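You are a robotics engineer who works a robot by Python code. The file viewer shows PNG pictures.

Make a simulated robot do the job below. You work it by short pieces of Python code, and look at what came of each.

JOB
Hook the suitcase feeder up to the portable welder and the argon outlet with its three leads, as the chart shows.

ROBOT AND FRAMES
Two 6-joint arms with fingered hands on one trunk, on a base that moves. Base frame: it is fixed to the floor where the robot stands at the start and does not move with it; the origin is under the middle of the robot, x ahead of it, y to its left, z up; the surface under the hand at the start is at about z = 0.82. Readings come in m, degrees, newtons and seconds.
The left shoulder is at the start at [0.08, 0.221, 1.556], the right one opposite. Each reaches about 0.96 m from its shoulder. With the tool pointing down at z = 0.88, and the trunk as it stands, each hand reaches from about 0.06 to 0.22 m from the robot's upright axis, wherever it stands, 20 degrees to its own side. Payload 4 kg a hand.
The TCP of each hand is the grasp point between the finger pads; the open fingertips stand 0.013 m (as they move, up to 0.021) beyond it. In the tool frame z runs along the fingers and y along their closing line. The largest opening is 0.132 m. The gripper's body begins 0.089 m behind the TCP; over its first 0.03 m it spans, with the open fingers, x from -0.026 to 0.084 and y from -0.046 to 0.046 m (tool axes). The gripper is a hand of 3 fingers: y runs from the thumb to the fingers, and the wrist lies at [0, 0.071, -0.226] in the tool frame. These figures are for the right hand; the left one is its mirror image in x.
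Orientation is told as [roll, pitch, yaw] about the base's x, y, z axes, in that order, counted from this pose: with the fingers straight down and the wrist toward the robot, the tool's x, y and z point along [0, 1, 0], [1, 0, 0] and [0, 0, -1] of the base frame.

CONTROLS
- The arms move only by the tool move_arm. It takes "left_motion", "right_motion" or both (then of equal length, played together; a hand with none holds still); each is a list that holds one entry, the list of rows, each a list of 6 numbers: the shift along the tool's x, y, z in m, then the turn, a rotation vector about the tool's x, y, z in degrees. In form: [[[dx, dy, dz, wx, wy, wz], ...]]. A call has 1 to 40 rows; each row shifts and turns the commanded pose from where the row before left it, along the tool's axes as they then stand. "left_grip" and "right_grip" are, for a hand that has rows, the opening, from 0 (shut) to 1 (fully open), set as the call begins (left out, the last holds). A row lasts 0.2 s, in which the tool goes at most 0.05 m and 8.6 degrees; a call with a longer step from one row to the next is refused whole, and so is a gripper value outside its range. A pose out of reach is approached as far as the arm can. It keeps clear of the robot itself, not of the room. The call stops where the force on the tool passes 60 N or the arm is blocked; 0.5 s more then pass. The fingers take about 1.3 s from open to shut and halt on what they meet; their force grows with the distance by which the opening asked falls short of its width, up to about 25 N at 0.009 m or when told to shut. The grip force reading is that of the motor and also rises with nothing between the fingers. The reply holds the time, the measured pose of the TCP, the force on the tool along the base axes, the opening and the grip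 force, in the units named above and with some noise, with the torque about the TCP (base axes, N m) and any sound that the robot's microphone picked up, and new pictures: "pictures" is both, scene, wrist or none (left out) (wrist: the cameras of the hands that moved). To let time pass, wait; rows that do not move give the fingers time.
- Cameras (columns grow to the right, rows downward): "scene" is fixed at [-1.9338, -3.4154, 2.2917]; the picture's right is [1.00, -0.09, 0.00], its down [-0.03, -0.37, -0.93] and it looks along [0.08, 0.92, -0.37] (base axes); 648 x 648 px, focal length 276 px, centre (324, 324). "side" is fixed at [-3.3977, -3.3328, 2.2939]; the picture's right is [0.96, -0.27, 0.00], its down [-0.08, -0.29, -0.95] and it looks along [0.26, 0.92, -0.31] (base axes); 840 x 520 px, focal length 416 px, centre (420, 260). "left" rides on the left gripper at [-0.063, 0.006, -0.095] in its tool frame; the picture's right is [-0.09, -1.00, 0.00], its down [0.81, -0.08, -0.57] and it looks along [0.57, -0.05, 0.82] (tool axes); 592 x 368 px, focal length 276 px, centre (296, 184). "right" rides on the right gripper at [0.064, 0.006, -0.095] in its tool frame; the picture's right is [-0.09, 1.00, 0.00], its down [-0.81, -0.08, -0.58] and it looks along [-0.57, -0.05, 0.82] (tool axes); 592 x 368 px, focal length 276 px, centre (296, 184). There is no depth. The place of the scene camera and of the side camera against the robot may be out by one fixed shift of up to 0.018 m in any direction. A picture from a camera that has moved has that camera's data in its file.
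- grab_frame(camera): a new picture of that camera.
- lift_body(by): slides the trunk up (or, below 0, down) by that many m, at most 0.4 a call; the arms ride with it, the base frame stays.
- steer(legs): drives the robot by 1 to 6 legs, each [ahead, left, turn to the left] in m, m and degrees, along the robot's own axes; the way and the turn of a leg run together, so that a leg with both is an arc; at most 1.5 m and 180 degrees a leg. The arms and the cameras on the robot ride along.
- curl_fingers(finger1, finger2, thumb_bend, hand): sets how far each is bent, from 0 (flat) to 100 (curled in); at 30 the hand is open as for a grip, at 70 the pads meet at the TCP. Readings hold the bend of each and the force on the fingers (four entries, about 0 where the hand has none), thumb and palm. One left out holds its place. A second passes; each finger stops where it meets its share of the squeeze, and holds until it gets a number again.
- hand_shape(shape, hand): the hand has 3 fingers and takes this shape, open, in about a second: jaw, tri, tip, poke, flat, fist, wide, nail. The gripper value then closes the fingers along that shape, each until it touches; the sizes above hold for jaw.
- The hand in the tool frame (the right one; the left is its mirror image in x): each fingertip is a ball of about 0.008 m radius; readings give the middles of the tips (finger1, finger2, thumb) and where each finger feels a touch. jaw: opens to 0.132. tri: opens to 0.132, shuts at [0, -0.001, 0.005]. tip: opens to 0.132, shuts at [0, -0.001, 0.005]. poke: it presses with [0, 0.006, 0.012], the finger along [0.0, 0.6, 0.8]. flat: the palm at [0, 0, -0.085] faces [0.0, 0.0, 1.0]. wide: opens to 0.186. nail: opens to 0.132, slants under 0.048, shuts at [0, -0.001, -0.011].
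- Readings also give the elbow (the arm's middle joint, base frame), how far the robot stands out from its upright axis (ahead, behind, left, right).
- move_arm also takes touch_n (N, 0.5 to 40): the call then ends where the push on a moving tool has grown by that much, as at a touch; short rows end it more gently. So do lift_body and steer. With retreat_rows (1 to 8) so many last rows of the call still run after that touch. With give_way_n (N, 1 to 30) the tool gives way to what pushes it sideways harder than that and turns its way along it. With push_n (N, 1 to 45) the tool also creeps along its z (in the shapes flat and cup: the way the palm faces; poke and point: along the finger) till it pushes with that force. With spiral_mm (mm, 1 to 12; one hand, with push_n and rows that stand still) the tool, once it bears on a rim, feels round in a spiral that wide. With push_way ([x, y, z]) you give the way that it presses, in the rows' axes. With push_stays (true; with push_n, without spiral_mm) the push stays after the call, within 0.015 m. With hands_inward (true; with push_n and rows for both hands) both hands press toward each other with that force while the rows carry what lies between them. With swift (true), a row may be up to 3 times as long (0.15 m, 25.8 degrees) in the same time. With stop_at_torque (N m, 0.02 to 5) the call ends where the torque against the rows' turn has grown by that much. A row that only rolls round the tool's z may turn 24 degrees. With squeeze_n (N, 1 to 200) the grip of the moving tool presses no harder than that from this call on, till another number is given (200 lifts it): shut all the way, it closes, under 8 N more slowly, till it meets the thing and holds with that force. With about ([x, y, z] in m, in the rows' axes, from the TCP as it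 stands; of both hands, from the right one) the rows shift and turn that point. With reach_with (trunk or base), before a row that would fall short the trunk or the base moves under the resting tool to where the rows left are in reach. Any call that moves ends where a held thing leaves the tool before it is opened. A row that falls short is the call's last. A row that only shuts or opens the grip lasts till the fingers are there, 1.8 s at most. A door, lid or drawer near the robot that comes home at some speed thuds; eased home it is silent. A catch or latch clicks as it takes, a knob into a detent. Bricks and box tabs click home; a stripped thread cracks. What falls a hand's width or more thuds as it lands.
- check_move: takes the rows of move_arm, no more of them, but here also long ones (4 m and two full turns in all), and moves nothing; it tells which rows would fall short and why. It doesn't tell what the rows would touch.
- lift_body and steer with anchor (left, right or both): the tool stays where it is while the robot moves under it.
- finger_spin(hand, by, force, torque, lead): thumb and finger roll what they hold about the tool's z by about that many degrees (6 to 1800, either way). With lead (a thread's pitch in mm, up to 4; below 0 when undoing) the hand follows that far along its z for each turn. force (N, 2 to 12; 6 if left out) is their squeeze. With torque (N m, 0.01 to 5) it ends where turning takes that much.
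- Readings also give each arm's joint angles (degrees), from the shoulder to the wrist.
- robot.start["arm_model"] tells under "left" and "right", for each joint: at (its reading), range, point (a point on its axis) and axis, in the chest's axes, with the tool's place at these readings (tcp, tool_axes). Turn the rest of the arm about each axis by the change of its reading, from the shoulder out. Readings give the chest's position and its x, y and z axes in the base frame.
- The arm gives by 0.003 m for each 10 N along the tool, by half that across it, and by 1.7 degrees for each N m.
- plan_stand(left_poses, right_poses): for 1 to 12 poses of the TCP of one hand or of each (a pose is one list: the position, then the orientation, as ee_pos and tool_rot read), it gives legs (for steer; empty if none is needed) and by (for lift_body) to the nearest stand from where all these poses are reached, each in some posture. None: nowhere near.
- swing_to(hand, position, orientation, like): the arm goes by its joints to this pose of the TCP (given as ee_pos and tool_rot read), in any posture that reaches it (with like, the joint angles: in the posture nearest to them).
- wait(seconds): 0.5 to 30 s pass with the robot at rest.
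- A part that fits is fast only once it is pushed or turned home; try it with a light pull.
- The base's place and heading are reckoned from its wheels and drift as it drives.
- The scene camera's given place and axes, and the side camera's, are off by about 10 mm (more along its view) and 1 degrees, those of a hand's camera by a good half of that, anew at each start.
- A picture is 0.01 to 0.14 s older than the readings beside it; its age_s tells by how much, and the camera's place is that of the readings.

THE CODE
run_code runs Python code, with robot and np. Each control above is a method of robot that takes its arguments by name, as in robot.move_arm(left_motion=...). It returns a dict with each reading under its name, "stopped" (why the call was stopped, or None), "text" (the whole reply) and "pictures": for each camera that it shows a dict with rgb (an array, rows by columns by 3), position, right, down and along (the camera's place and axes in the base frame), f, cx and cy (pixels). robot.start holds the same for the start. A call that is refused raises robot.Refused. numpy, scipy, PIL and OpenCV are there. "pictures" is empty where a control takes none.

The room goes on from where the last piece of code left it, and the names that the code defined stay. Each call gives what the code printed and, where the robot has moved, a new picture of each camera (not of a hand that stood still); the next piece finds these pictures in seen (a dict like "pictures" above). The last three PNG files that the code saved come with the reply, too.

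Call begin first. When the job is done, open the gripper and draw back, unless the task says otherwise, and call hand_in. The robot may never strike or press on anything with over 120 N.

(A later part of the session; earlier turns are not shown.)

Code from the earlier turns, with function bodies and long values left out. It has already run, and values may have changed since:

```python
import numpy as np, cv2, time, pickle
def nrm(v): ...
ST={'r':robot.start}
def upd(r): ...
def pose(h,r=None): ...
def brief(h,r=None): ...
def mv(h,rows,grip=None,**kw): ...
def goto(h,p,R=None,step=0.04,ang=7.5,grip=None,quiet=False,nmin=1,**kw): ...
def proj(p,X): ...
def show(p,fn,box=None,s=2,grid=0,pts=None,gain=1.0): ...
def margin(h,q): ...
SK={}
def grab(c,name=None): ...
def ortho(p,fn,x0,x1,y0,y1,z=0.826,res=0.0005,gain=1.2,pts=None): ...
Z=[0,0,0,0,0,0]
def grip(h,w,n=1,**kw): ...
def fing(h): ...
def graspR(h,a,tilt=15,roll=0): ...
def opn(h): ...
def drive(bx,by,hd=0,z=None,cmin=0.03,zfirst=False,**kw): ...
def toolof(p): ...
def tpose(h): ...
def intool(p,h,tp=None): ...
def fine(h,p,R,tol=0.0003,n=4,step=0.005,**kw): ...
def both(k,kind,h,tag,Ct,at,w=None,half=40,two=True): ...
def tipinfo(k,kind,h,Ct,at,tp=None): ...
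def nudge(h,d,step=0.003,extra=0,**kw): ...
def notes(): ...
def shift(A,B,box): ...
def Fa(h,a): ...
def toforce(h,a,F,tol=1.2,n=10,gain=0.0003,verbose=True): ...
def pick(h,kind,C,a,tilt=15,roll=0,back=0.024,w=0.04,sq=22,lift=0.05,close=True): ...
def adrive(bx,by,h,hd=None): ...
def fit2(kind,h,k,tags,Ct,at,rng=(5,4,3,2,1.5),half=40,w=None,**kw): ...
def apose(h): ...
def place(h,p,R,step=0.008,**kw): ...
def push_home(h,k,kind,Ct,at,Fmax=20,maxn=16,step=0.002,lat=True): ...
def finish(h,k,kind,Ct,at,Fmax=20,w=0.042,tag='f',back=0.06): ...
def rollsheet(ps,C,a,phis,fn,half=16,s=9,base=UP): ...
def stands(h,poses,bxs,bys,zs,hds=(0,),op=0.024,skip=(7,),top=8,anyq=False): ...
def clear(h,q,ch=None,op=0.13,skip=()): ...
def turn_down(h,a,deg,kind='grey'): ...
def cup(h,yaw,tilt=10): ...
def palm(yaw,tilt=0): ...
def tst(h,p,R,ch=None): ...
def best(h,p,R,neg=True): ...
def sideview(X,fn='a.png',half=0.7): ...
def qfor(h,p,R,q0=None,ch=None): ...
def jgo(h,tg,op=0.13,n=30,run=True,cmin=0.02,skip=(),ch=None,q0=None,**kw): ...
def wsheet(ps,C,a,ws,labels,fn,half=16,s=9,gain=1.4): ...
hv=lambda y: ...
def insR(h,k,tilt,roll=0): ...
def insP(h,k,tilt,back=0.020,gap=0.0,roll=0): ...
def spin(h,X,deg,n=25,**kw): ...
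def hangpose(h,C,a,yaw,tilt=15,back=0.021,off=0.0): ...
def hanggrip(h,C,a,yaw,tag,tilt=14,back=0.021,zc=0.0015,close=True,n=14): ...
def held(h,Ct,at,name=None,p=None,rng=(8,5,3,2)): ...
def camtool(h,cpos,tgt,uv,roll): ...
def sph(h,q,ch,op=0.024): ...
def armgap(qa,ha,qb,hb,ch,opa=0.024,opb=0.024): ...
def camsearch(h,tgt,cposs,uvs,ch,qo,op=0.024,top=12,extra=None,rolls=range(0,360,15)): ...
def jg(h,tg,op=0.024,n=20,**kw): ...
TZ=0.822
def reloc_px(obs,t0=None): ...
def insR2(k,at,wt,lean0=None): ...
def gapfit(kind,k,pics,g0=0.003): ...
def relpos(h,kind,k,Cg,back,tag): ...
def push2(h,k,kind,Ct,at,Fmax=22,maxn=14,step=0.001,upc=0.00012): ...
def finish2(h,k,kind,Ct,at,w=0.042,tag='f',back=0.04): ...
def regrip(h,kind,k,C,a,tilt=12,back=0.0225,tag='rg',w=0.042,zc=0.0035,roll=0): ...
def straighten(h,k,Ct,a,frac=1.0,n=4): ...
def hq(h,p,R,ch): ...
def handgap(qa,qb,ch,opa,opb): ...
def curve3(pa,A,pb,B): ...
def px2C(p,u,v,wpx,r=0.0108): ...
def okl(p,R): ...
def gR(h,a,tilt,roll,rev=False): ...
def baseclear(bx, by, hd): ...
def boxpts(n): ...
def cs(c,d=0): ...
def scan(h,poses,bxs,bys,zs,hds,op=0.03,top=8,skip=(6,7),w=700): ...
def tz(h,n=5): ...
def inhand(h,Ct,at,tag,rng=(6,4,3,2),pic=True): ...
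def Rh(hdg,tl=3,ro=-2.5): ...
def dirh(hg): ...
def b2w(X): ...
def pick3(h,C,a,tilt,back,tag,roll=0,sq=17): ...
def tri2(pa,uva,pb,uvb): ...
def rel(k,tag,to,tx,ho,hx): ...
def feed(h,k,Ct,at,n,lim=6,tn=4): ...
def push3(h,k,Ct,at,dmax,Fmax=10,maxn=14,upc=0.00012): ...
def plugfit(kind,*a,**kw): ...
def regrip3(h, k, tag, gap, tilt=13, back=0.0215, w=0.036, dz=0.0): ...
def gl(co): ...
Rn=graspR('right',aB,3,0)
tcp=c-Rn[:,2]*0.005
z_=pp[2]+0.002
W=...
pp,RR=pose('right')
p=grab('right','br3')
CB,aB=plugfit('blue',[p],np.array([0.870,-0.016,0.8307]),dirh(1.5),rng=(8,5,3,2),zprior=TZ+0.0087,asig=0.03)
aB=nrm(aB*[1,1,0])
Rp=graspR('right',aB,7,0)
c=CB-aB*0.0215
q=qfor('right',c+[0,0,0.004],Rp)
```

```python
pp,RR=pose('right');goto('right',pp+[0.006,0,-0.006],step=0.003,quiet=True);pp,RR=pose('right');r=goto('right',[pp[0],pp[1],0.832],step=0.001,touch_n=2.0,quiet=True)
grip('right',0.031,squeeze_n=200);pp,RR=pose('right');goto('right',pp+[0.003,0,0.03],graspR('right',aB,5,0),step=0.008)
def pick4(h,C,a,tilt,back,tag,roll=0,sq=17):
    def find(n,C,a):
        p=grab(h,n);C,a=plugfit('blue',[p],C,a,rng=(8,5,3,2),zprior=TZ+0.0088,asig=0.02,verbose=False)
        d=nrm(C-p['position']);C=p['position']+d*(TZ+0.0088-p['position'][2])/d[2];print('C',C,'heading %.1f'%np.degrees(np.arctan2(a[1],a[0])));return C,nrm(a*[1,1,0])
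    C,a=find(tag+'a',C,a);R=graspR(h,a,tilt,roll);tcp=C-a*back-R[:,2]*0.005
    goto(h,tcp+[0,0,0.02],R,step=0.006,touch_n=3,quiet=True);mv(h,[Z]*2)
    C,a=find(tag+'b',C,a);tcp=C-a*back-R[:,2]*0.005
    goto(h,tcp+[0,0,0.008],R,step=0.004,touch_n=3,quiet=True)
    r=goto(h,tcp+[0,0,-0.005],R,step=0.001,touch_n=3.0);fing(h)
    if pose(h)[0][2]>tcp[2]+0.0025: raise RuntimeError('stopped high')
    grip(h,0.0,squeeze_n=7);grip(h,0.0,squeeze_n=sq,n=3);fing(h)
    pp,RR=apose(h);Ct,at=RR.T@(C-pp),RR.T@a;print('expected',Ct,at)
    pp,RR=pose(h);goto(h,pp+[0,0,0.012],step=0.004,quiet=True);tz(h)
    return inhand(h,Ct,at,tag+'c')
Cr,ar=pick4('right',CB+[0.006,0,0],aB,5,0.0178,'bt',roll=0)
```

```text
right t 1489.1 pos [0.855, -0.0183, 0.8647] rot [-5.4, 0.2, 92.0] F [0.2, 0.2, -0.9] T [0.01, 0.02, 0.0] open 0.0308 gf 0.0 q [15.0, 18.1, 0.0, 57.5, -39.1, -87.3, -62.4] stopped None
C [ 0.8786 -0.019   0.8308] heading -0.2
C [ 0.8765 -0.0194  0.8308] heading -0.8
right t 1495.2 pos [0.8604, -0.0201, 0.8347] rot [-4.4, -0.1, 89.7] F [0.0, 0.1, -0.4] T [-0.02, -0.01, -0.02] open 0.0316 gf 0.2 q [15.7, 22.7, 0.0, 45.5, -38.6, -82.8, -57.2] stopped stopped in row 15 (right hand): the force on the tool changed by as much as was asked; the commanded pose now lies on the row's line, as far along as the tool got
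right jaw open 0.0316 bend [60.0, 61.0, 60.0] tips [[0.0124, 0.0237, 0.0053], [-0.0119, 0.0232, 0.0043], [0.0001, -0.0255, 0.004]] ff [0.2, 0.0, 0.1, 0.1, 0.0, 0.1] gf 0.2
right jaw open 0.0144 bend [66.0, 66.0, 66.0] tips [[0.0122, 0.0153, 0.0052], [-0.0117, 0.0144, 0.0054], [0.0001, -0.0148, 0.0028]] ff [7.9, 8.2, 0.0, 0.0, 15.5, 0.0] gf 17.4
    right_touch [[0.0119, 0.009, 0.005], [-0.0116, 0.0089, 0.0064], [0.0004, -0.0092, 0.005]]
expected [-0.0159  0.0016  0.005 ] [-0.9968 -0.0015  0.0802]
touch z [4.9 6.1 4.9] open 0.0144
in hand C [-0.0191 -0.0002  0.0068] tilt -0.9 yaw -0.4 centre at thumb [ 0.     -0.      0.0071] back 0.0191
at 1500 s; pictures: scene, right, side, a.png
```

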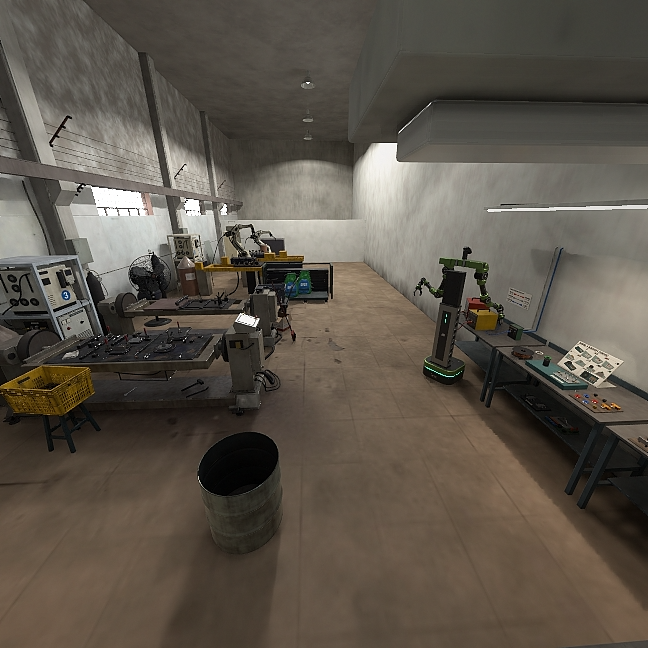

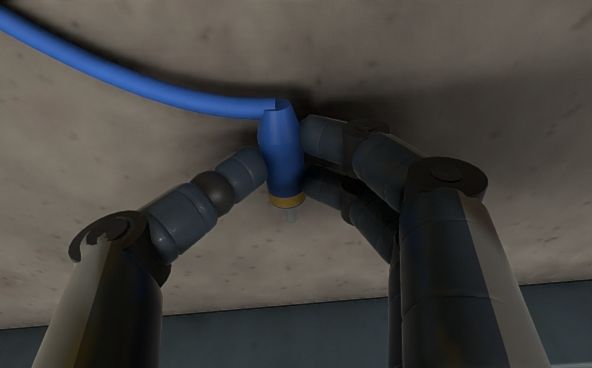

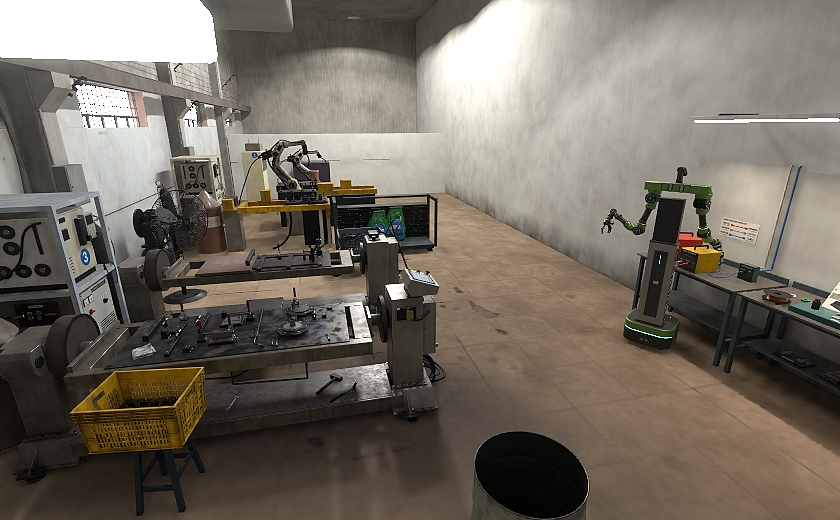

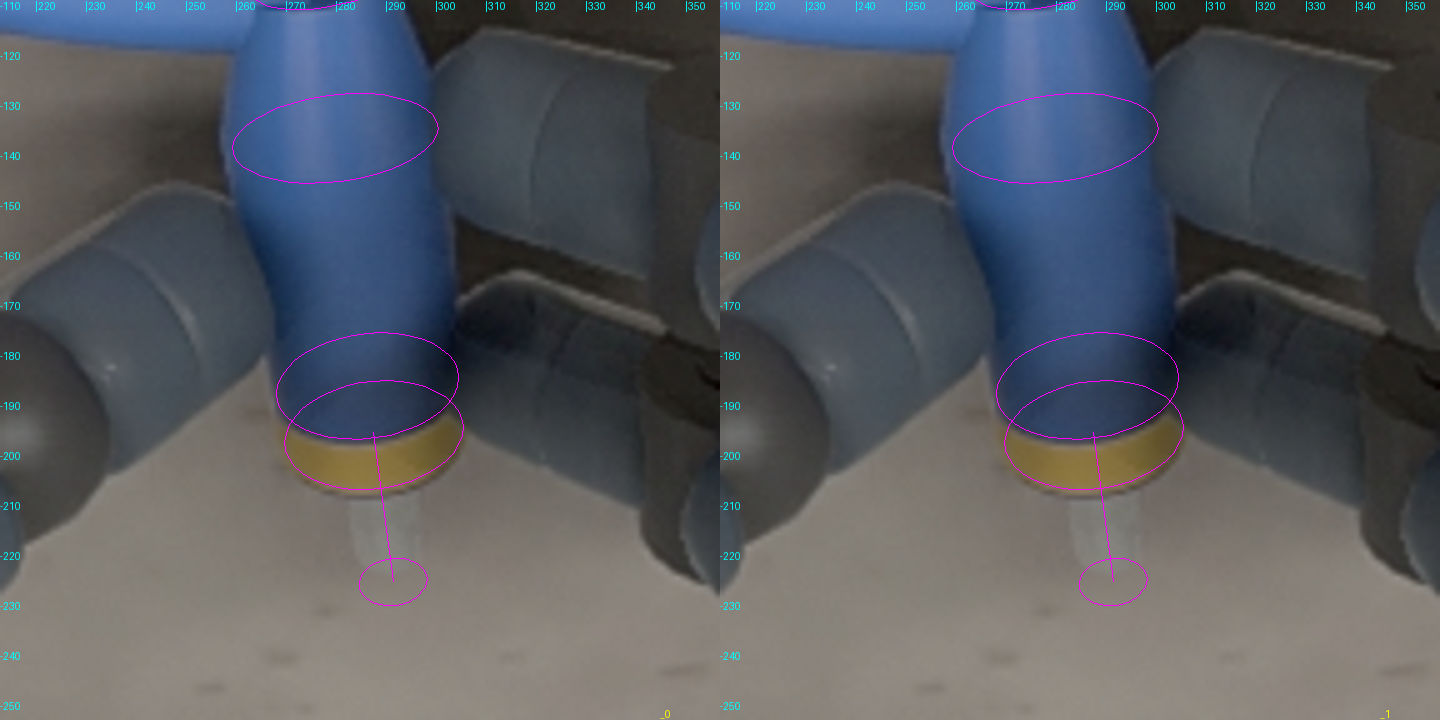

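```python
r=upd(robot.lift_body(by=0.02));pp,RR=pose('right')
jg('right',[(pp+[0.0,-0.02,0.022],RR)],op=0.015,n=8,cmin=0.015,skip=(6,7));tz('right',2)
print(SK['ARGON'],boxpts('yel')[4],boxpts('grn')[2])
x,y,hd=ST['r']['robot x, y, heading'];drive(x-0.02,y-0.11,hd,cmin=0.015);tz('right',2);p=grab('right','bu1')
x,y,hd=ST['r']['robot x, y, heading'];pp,RR=pose('right');drive(x-0.02,y-(pp[1]+0.245),hd,cmin=0.015);tz('right',2);brief('right')
p=grab('right','bu2');show(p,'a.png',s=2,pts=[proj(p,X) for n in('grn',) for X in boxpts(n)]);sideview(np.array([0.7,-0.25,0.85]),'b.png',0.35)
```

```text
right end q [ 18  19   0  57 -39 -88 -63] margin 27 clear (0.042, 'red', 'wrist') step 0.006 ang 0.0
right t 1503.1 pos [0.8605, -0.0408, 0.8887] rot [-4.6, -0.1, 89.2] F [-0.8, -0.1, -1.4] T [-0.02, -0.02, 0.0] open 0.0144 gf 17.2 q [17.9, 18.1, 0.0, 58.6, -38.7, -88.6, -63.8] stopped None
touch z [5.2 6.  5.2] open 0.0144
[ 0.7609 -0.3791  0.8954] [ 0.7142 -0.1573  0.82  ] [ 0.7557 -0.3386  0.82  ]
drive clear (0.03, 'yel', 'cam', 'right')
base [0.1766, -0.1071, 36.4] None
touch z [5.1 5.7 5. ] open 0.0147
drive clear (0.022, 'grn', 'knuckle', 'right')
base [0.1587, -0.1939, 36.7] None
touch z [4.8 6.2 4.5] open 0.0147
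right t 1509.8 pos [0.8229, -0.2413, 0.8914] rot [-4.5, -0.1, 89.5] F [0.1, 0.6, -0.7] T [0.04, 0.01, 0.03] open 0.0147 gf 17.3 q [17.9, 18.2, 0.0, 58.6, -38.7, -88.6, -63.9] stopped None
at 1510 s; pictures: scene, right, left, side, a.png, b.png
```

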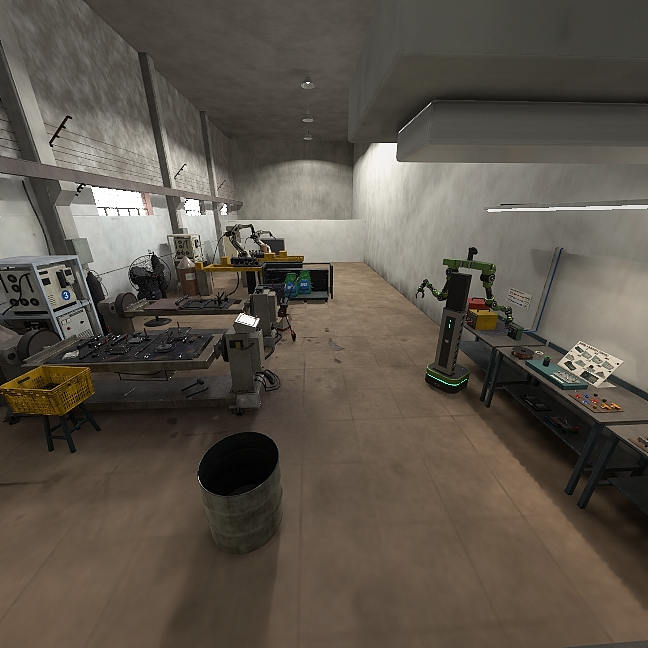

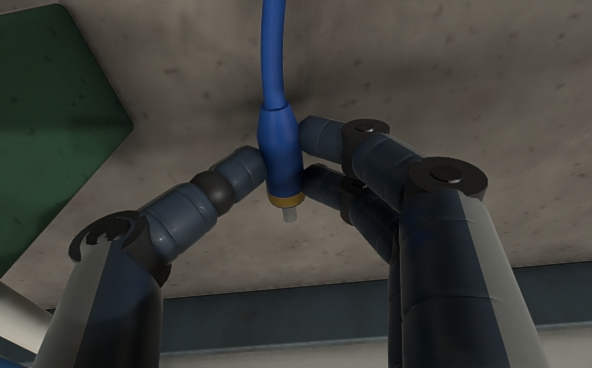

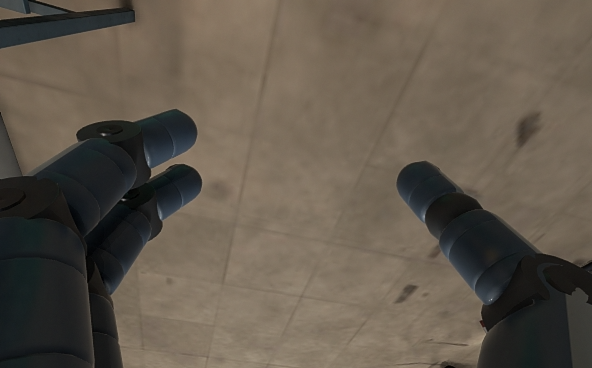

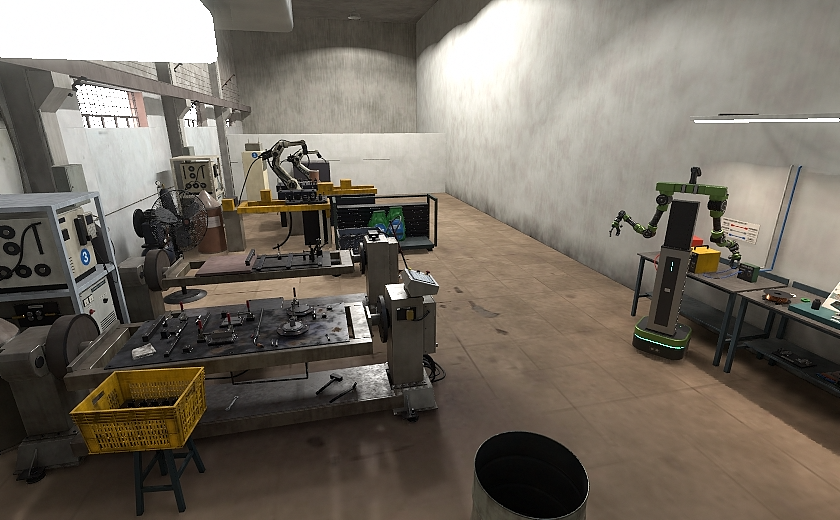

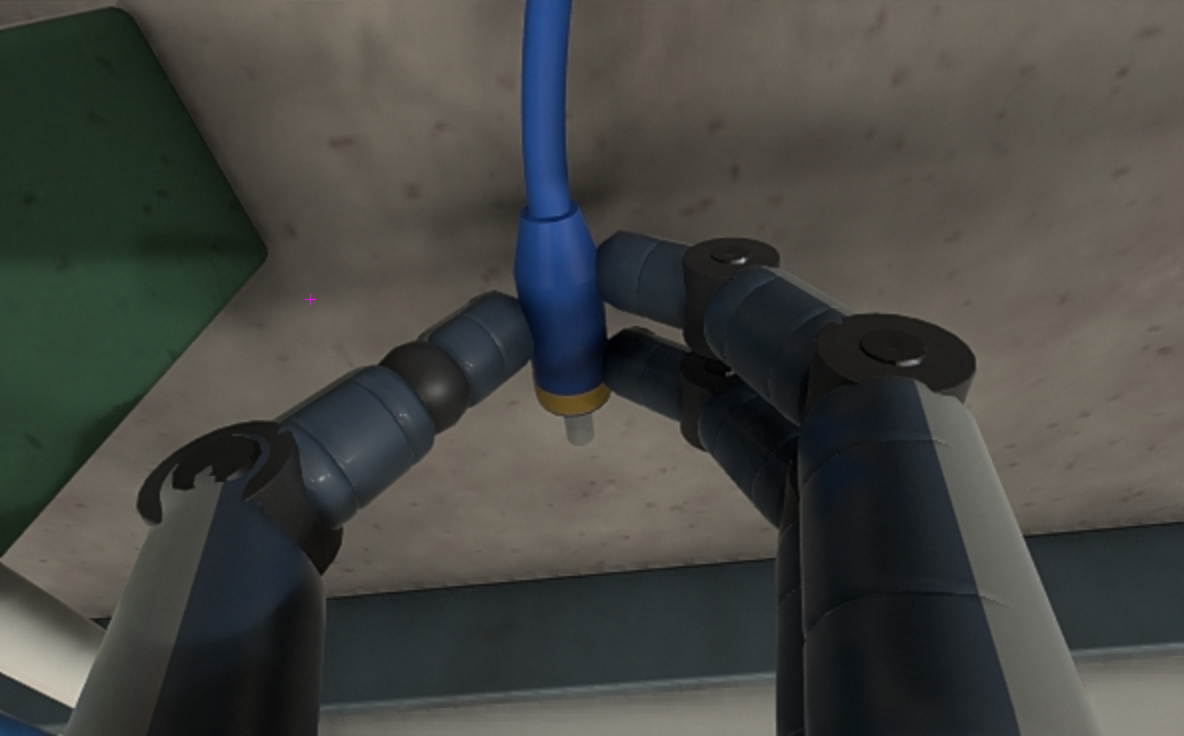

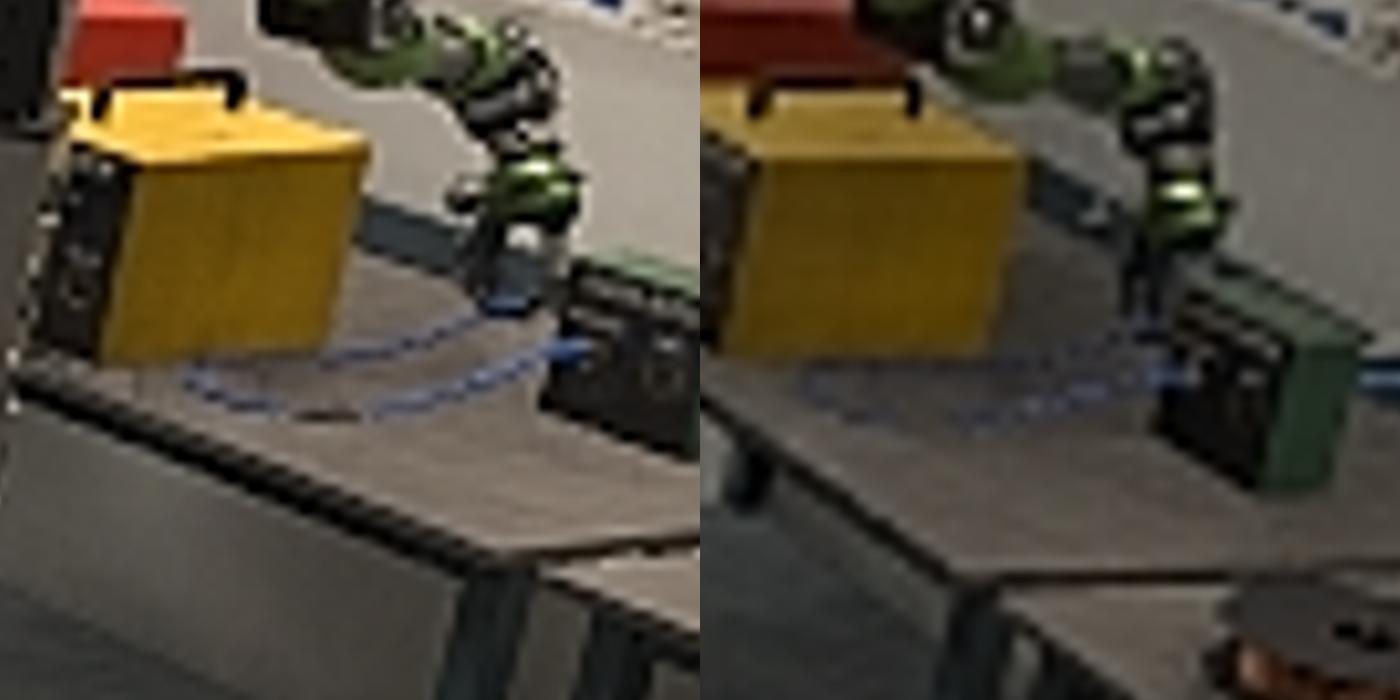

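```python
x,y,hd=ST['r']['robot x, y, heading'];drive(x-0.17,y-0.012,hd,cmin=0.012);tz('right',2);brief('right')
sideview(np.array([0.55,-0.25,0.85]),'a.png',0.35)
x,y,hd=ST['r']['robot x, y, heading'];drive(x-0.14,y-0.025,hd,cmin=0.012);tz('right',2);brief('right')
sideview(np.array([0.45,-0.25,0.82]),'b.png',0.35)
```

```text
drive clear (0.021, 'yel', 'flange', 'right')
base [-0.0118, -0.2048, 36.6] None
touch z [5.  6.2 5.5] open 0.0147
right t 1513.4 pos [0.6526, -0.2492, 0.8888] rot [-4.5, -0.1, 89.5] F [0.0, -0.2, 0.7] T [0.01, 0.02, 0.01] open 0.0147 gf 17.8 q [17.9, 18.1, 0.0, 58.8, -38.7, -88.7, -64.0] stopped None
drive clear (0.023, 'yel', 'flange', 'right')
base [-0.1503, -0.2251, 36.6] None
touch z [4.8 6.  4.8] open 0.0147
right t 1516.4 pos [0.5136, -0.2734, 0.8908] rot [-4.5, -0.1, 89.5] F [-0.7, 0.8, 0.4] T [0.01, -0.03, 0.0] open 0.0147 gf 16.5 q [17.9, 18.0, 0.0, 59.0, -38.7, -88.8, -64.0] stopped None
at 1516 s; pictures: scene, right, left, side, a.png, b.png
```

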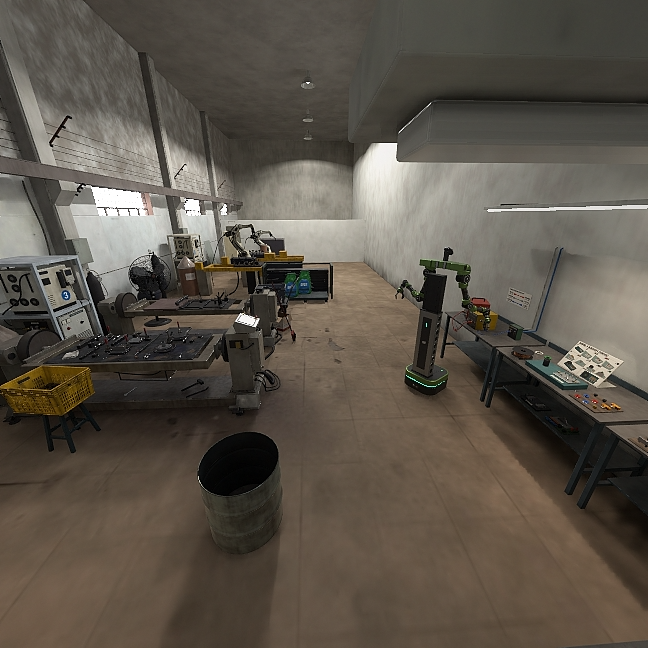

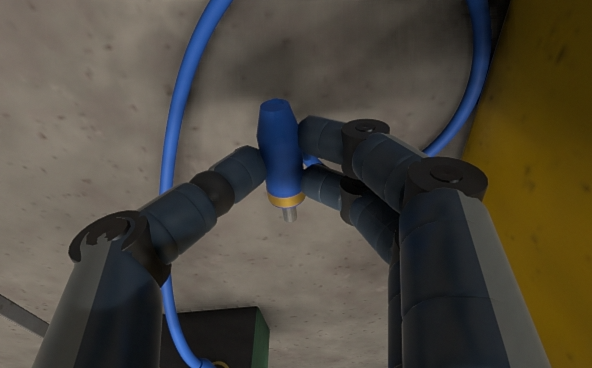

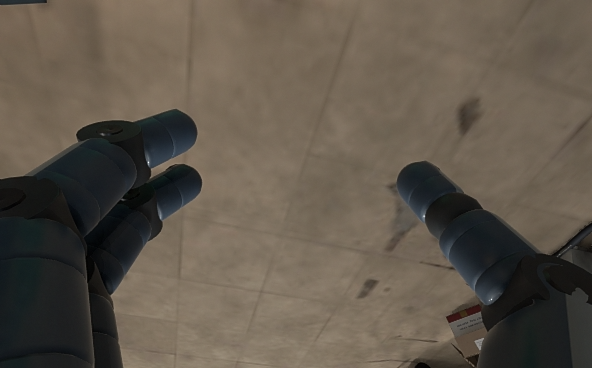

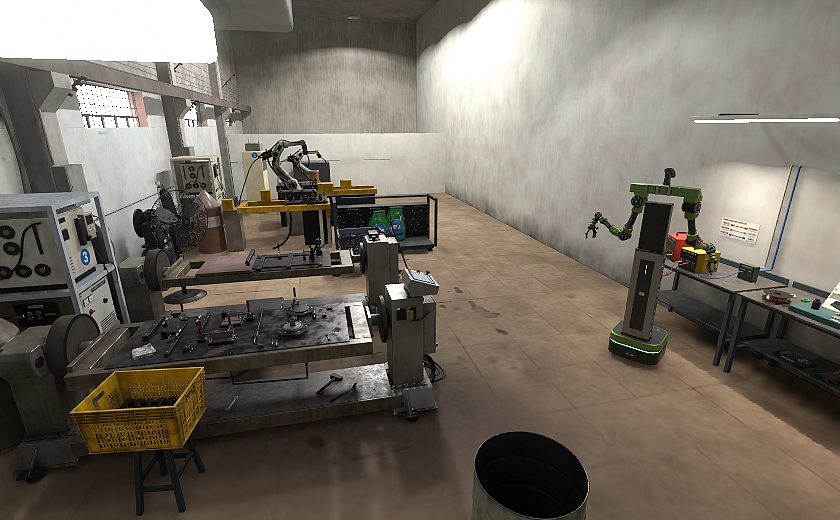

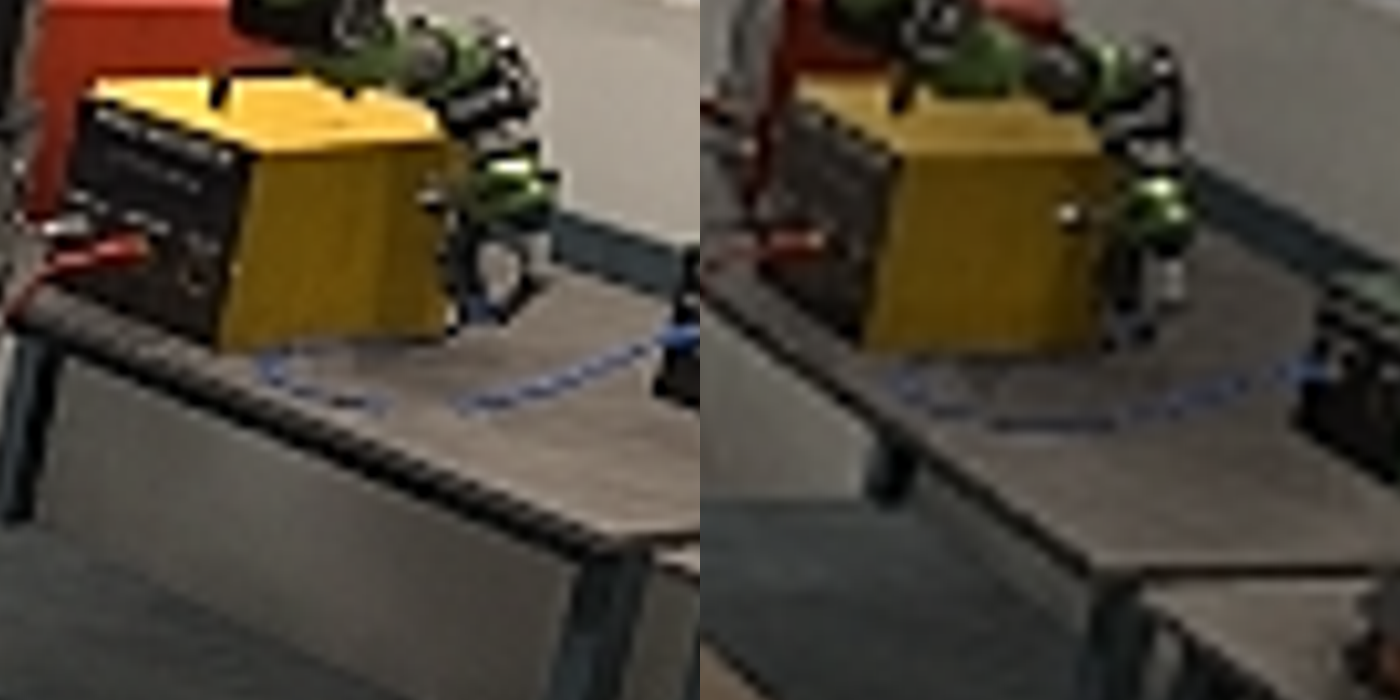

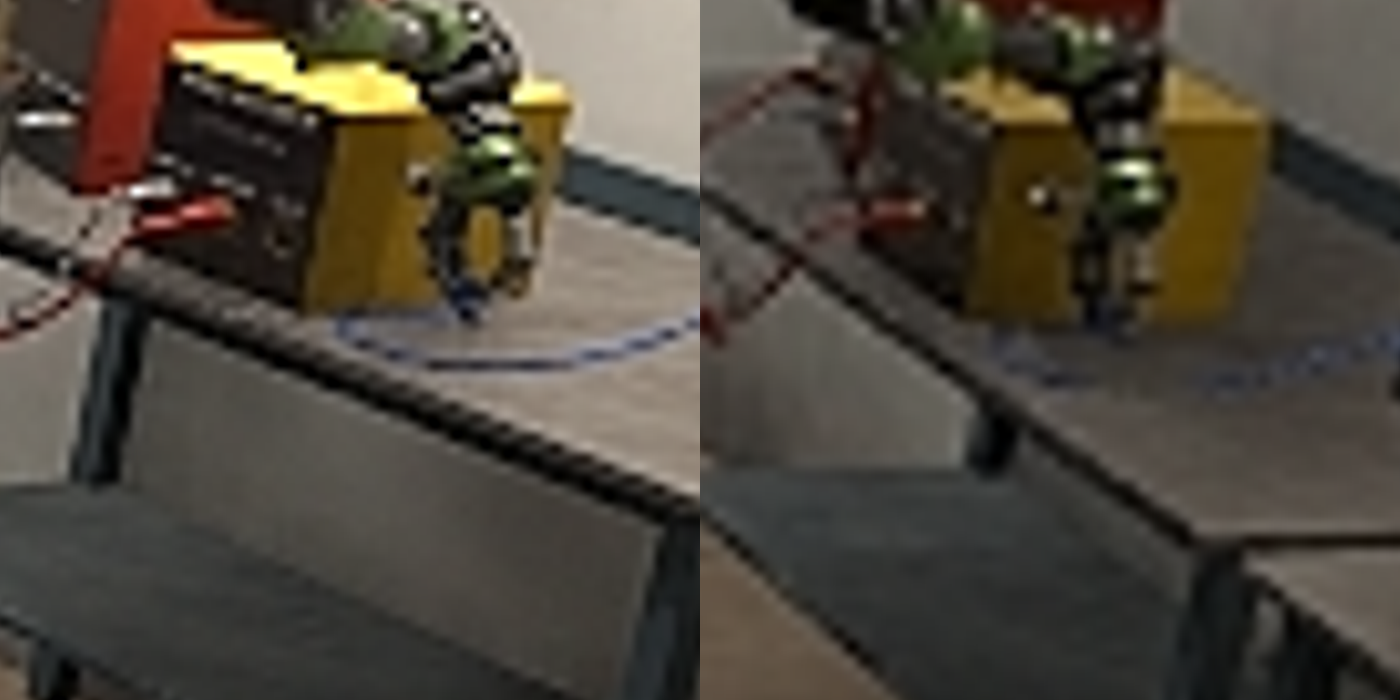

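```python
pp,RR=pose('right')
jg('right',[(np.array([0.51,-0.245,0.97]),graspR('right',dirh(5),14,0))],op=0.015,n=14,cmin=0.02,skip=(6,7));tz('right',3)
sideview(np.array([0.45,-0.25,0.88]),'a.png',0.35)
jg('right',[(np.array([0.48,-0.22,1.08]),graspR('right',dirh(10),26,0))],op=0.015,n=16,cmin=0.02,skip=(6,7));tz('right',3)
sideview(np.array([0.45,-0.25,0.92]),'b.png',0.35)
```

```text
right end q [ 13  10   0  83 -42 -94 -69] margin 21 clear (0.034, 'yel', 'wrist') step 0.011 ang 1.5
right t 1519.5 pos [0.5112, -0.2442, 0.9679] rot [-14.0, 0.2, 94.8] F [0.1, 0.5, -0.7] T [-0.03, 0.0, 0.04] open 0.0147 gf 16.6 q [13.0, 9.6, 0.0, 82.8, -42.1, -93.7, -68.3] stopped None
touch z [5.1 6.5 4.6] open 0.0147
right end q [  6   1   0 109 -47 -99 -72] margin 16 clear (0.055, 'yel', 'cam') step 0.014 ang 1.5
right t 1524.9 pos [0.4802, -0.2198, 1.0827] rot [-25.8, -0.3, 99.9] F [-1.3, 0.1, -1.2] T [-0.01, 0.02, -0.01] open 0.0147 gf 17.7 q [6.9, 0.8, 0.0, 109.9, -46.2, -98.9, -73.0] stopped None
touch z [5.1 5.8 5.1] open 0.0147
at 1526 s; pictures: scene, right, side, a.png, b.png
```

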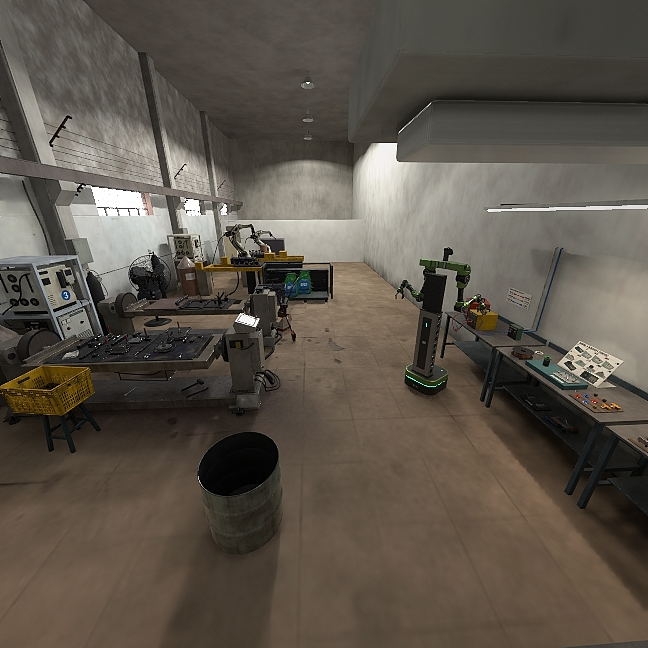

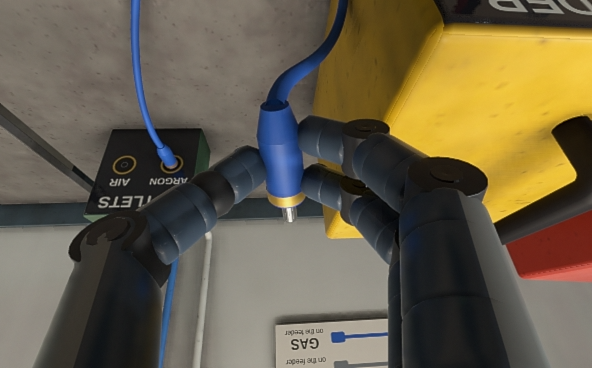

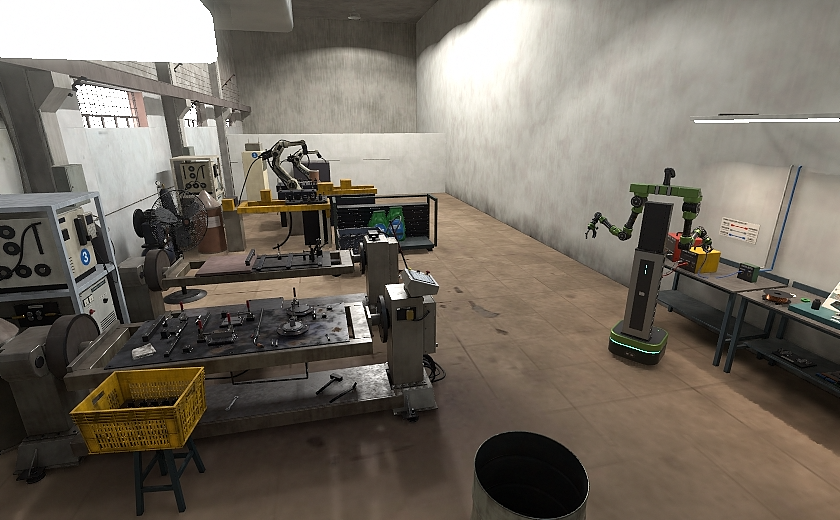

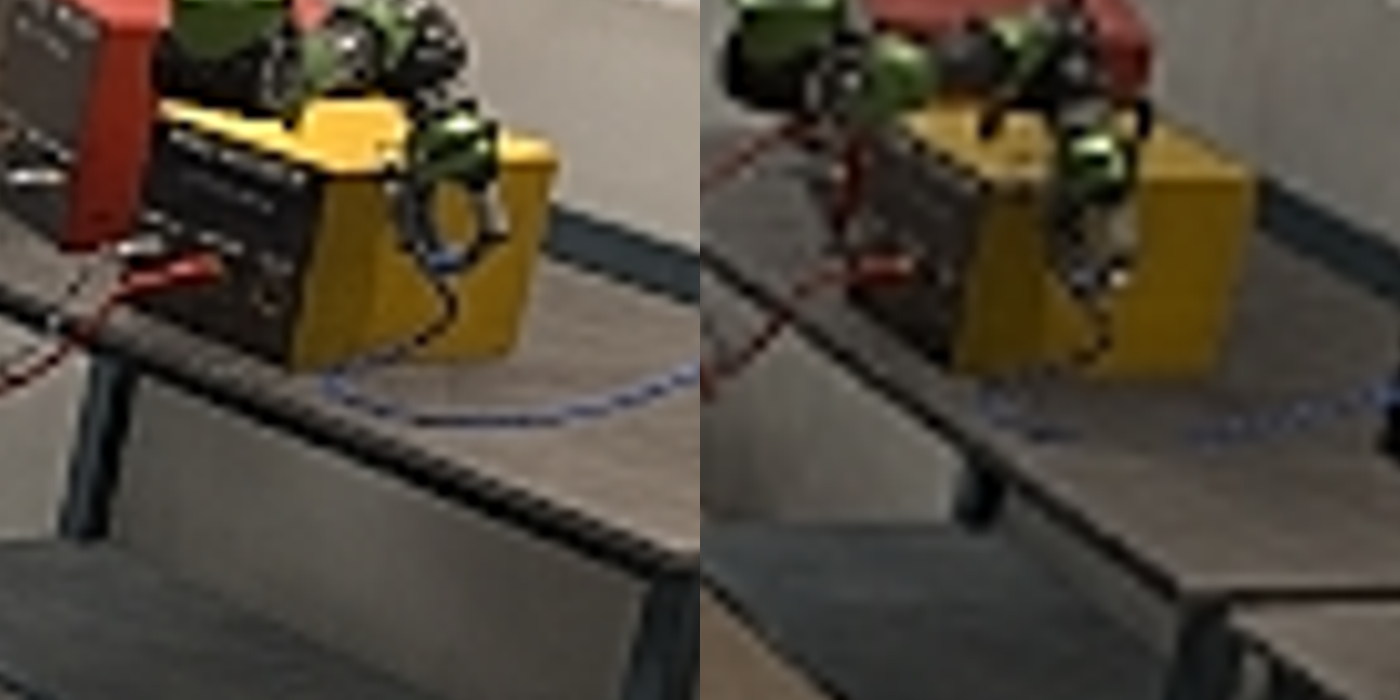

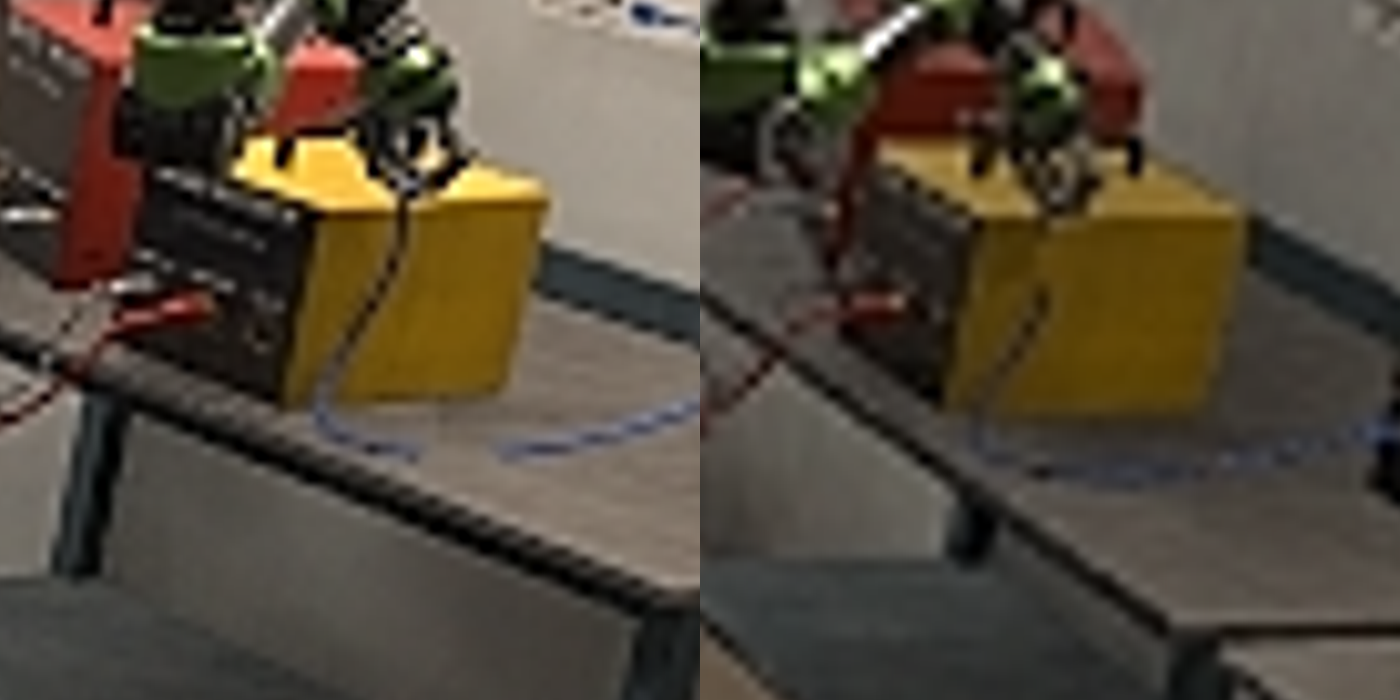

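```python
x,y,hd=ST['r']['robot x, y, heading'];drive(x-0.17,y+0.04,hd,cmin=0.02);tz('right',2);brief('right')
pp,RR=pose('right')
jg('right',[(np.array([0.295,-0.17,0.99]),graspR('right',dirh(4),15,0)),(np.array([0.32,-0.145,0.915]),graspR('right',dirh(0),6,0))],op=0.015,n=22,cmin=0.02,skip=(7,));tz('right',3)
p=grab('right','bv1');show(p,'a.png',s=2,pts=[proj(p,SK[k_]) for k_ in('GAS','POWER','CONTROL','ARGON')]);sideview(np.array([0.42,-0.22,0.85]),'b.png',0.35)
```

```text
drive clear (0.051, 'yel', 'tip', 'right')
base [-0.3199, -0.19, 36.8] None
touch z [4.6 5.7 4.9] open 0.0147
right t 1529.0 pos [0.3133, -0.182, 1.0833] rot [-25.8, -0.3, 100.1] F [-0.2, 0.1, -1.4] T [-0.01, -0.01, -0.01] open 0.0147 gf 16.5 q [7.0, 0.8, 0.0, 110.0, -46.2, -98.9, -73.1] stopped None
right end q [  6  19   0  61 -37 -97 -57] margin 13 clear (0.091, 'redloop', 'knuckle') step 0.017 ang 2.2
right t 1533.7 pos [0.3172, -0.1456, 0.9148] rot [-6.1, 0.1, 89.9] F [-0.7, 0.8, -0.7] T [-0.01, -0.02, 0.01] open 0.0147 gf 17.2 q [6.4, 17.8, 0.0, 63.5, -37.0, -97.9, -57.0] stopped None
touch z [5.5 5.8 5.2] open 0.0147
at 1535 s; pictures: scene, right, left, side, a.png, b.png
```

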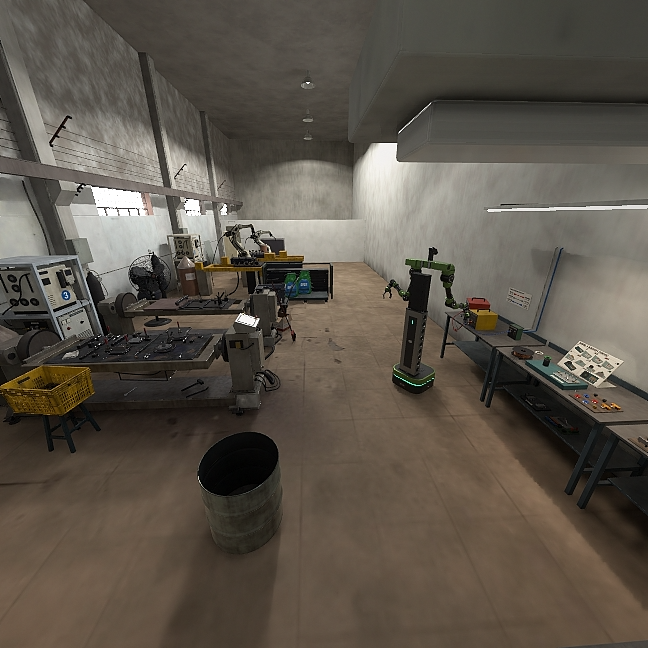

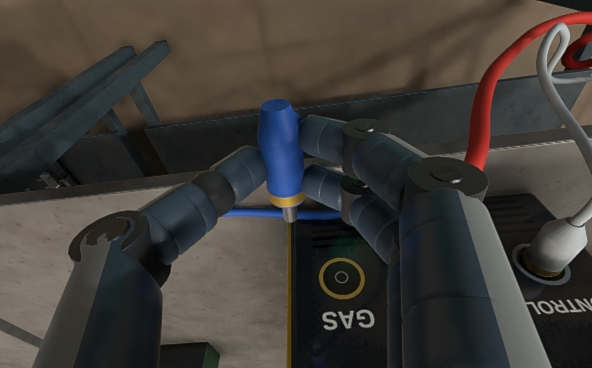

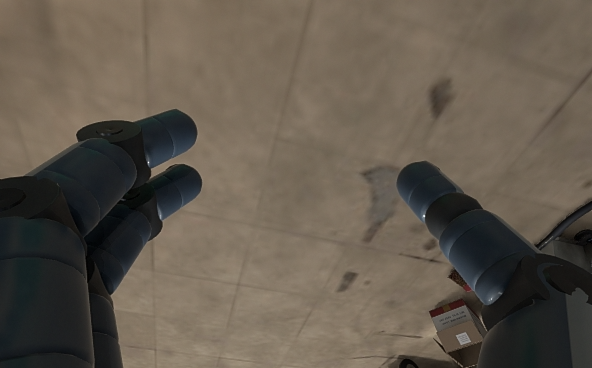

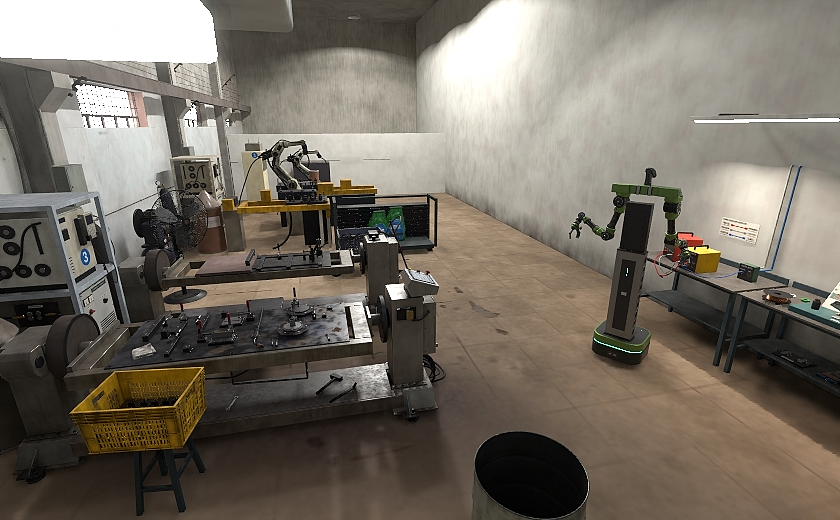

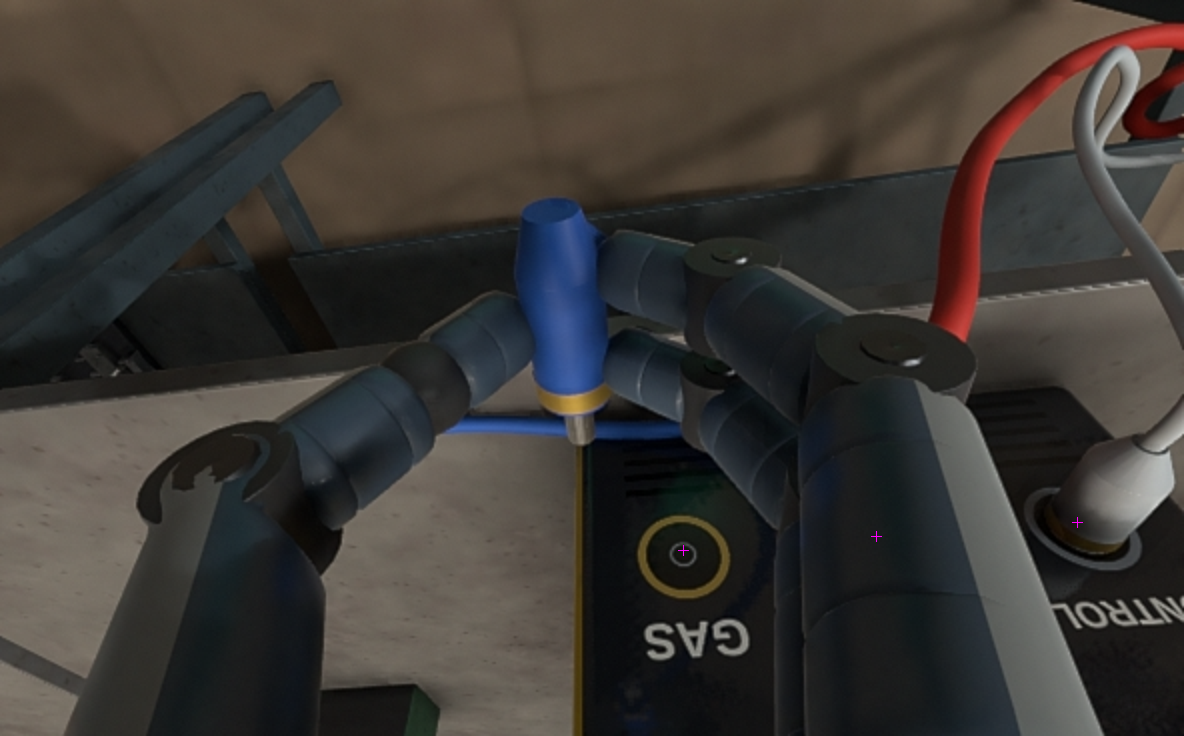

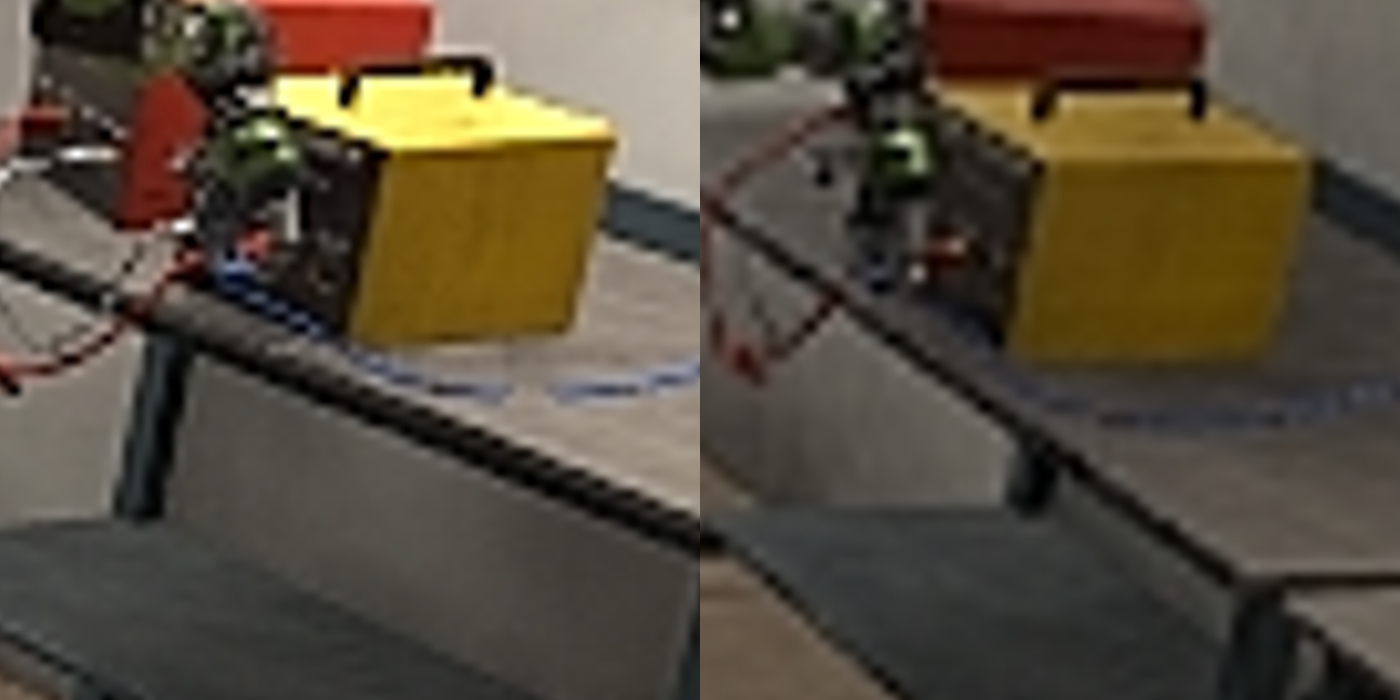

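```python
x,y,hd=ST['r']['robot x, y, heading'];drive(x-0.15,y-0.13,hd,cmin=0.02);tz('right',2);brief('right')
sideview(np.array([0.38,-0.25,0.82]),'a.png',0.4)
x,y,hd=ST['r']['robot x, y, heading'];drive(x+0.13,y+0.0,hd,z=1.47,zfirst=True,cmin=0.02);tz('right',2);brief('right')
sideview(np.array([0.38,-0.25,0.82]),'b.png',0.4)
```

```text
drive clear (0.061, 'redloop', 'tip', 'right')
base [-0.465, -0.3217, 36.8] None
touch z [5.4 6.2 5.1] open 0.0147
right t 1538.0 pos [0.1678, -0.2745, 0.9141] rot [-6.1, 0.2, 89.9] F [-0.3, 0.0, -0.3] T [0.0, -0.03, -0.01] open 0.0147 gf 16.4 q [6.4, 17.6, 0.0, 63.6, -37.0, -97.9, -56.9] stopped None
drive clear (0.071, 'table', 'tip', 'right')
lift None [-0.467, -0.3185, 1.4691]
base [-0.3415, -0.3249, 36.8] None
touch z [5.  5.7 5. ] open 0.0147
right t 1542.6 pos [0.2964, -0.278, 0.8093] rot [-6.1, 0.3, 89.8] F [0.0, 0.5, -0.6] T [0.03, 0.02, -0.02] open 0.0147 gf 17.0 q [6.4, 17.6, 0.0, 63.6, -37.0, -97.9, -56.9] stopped None
at 1543 s; pictures: scene, right, left, side, a.png, b.png
```

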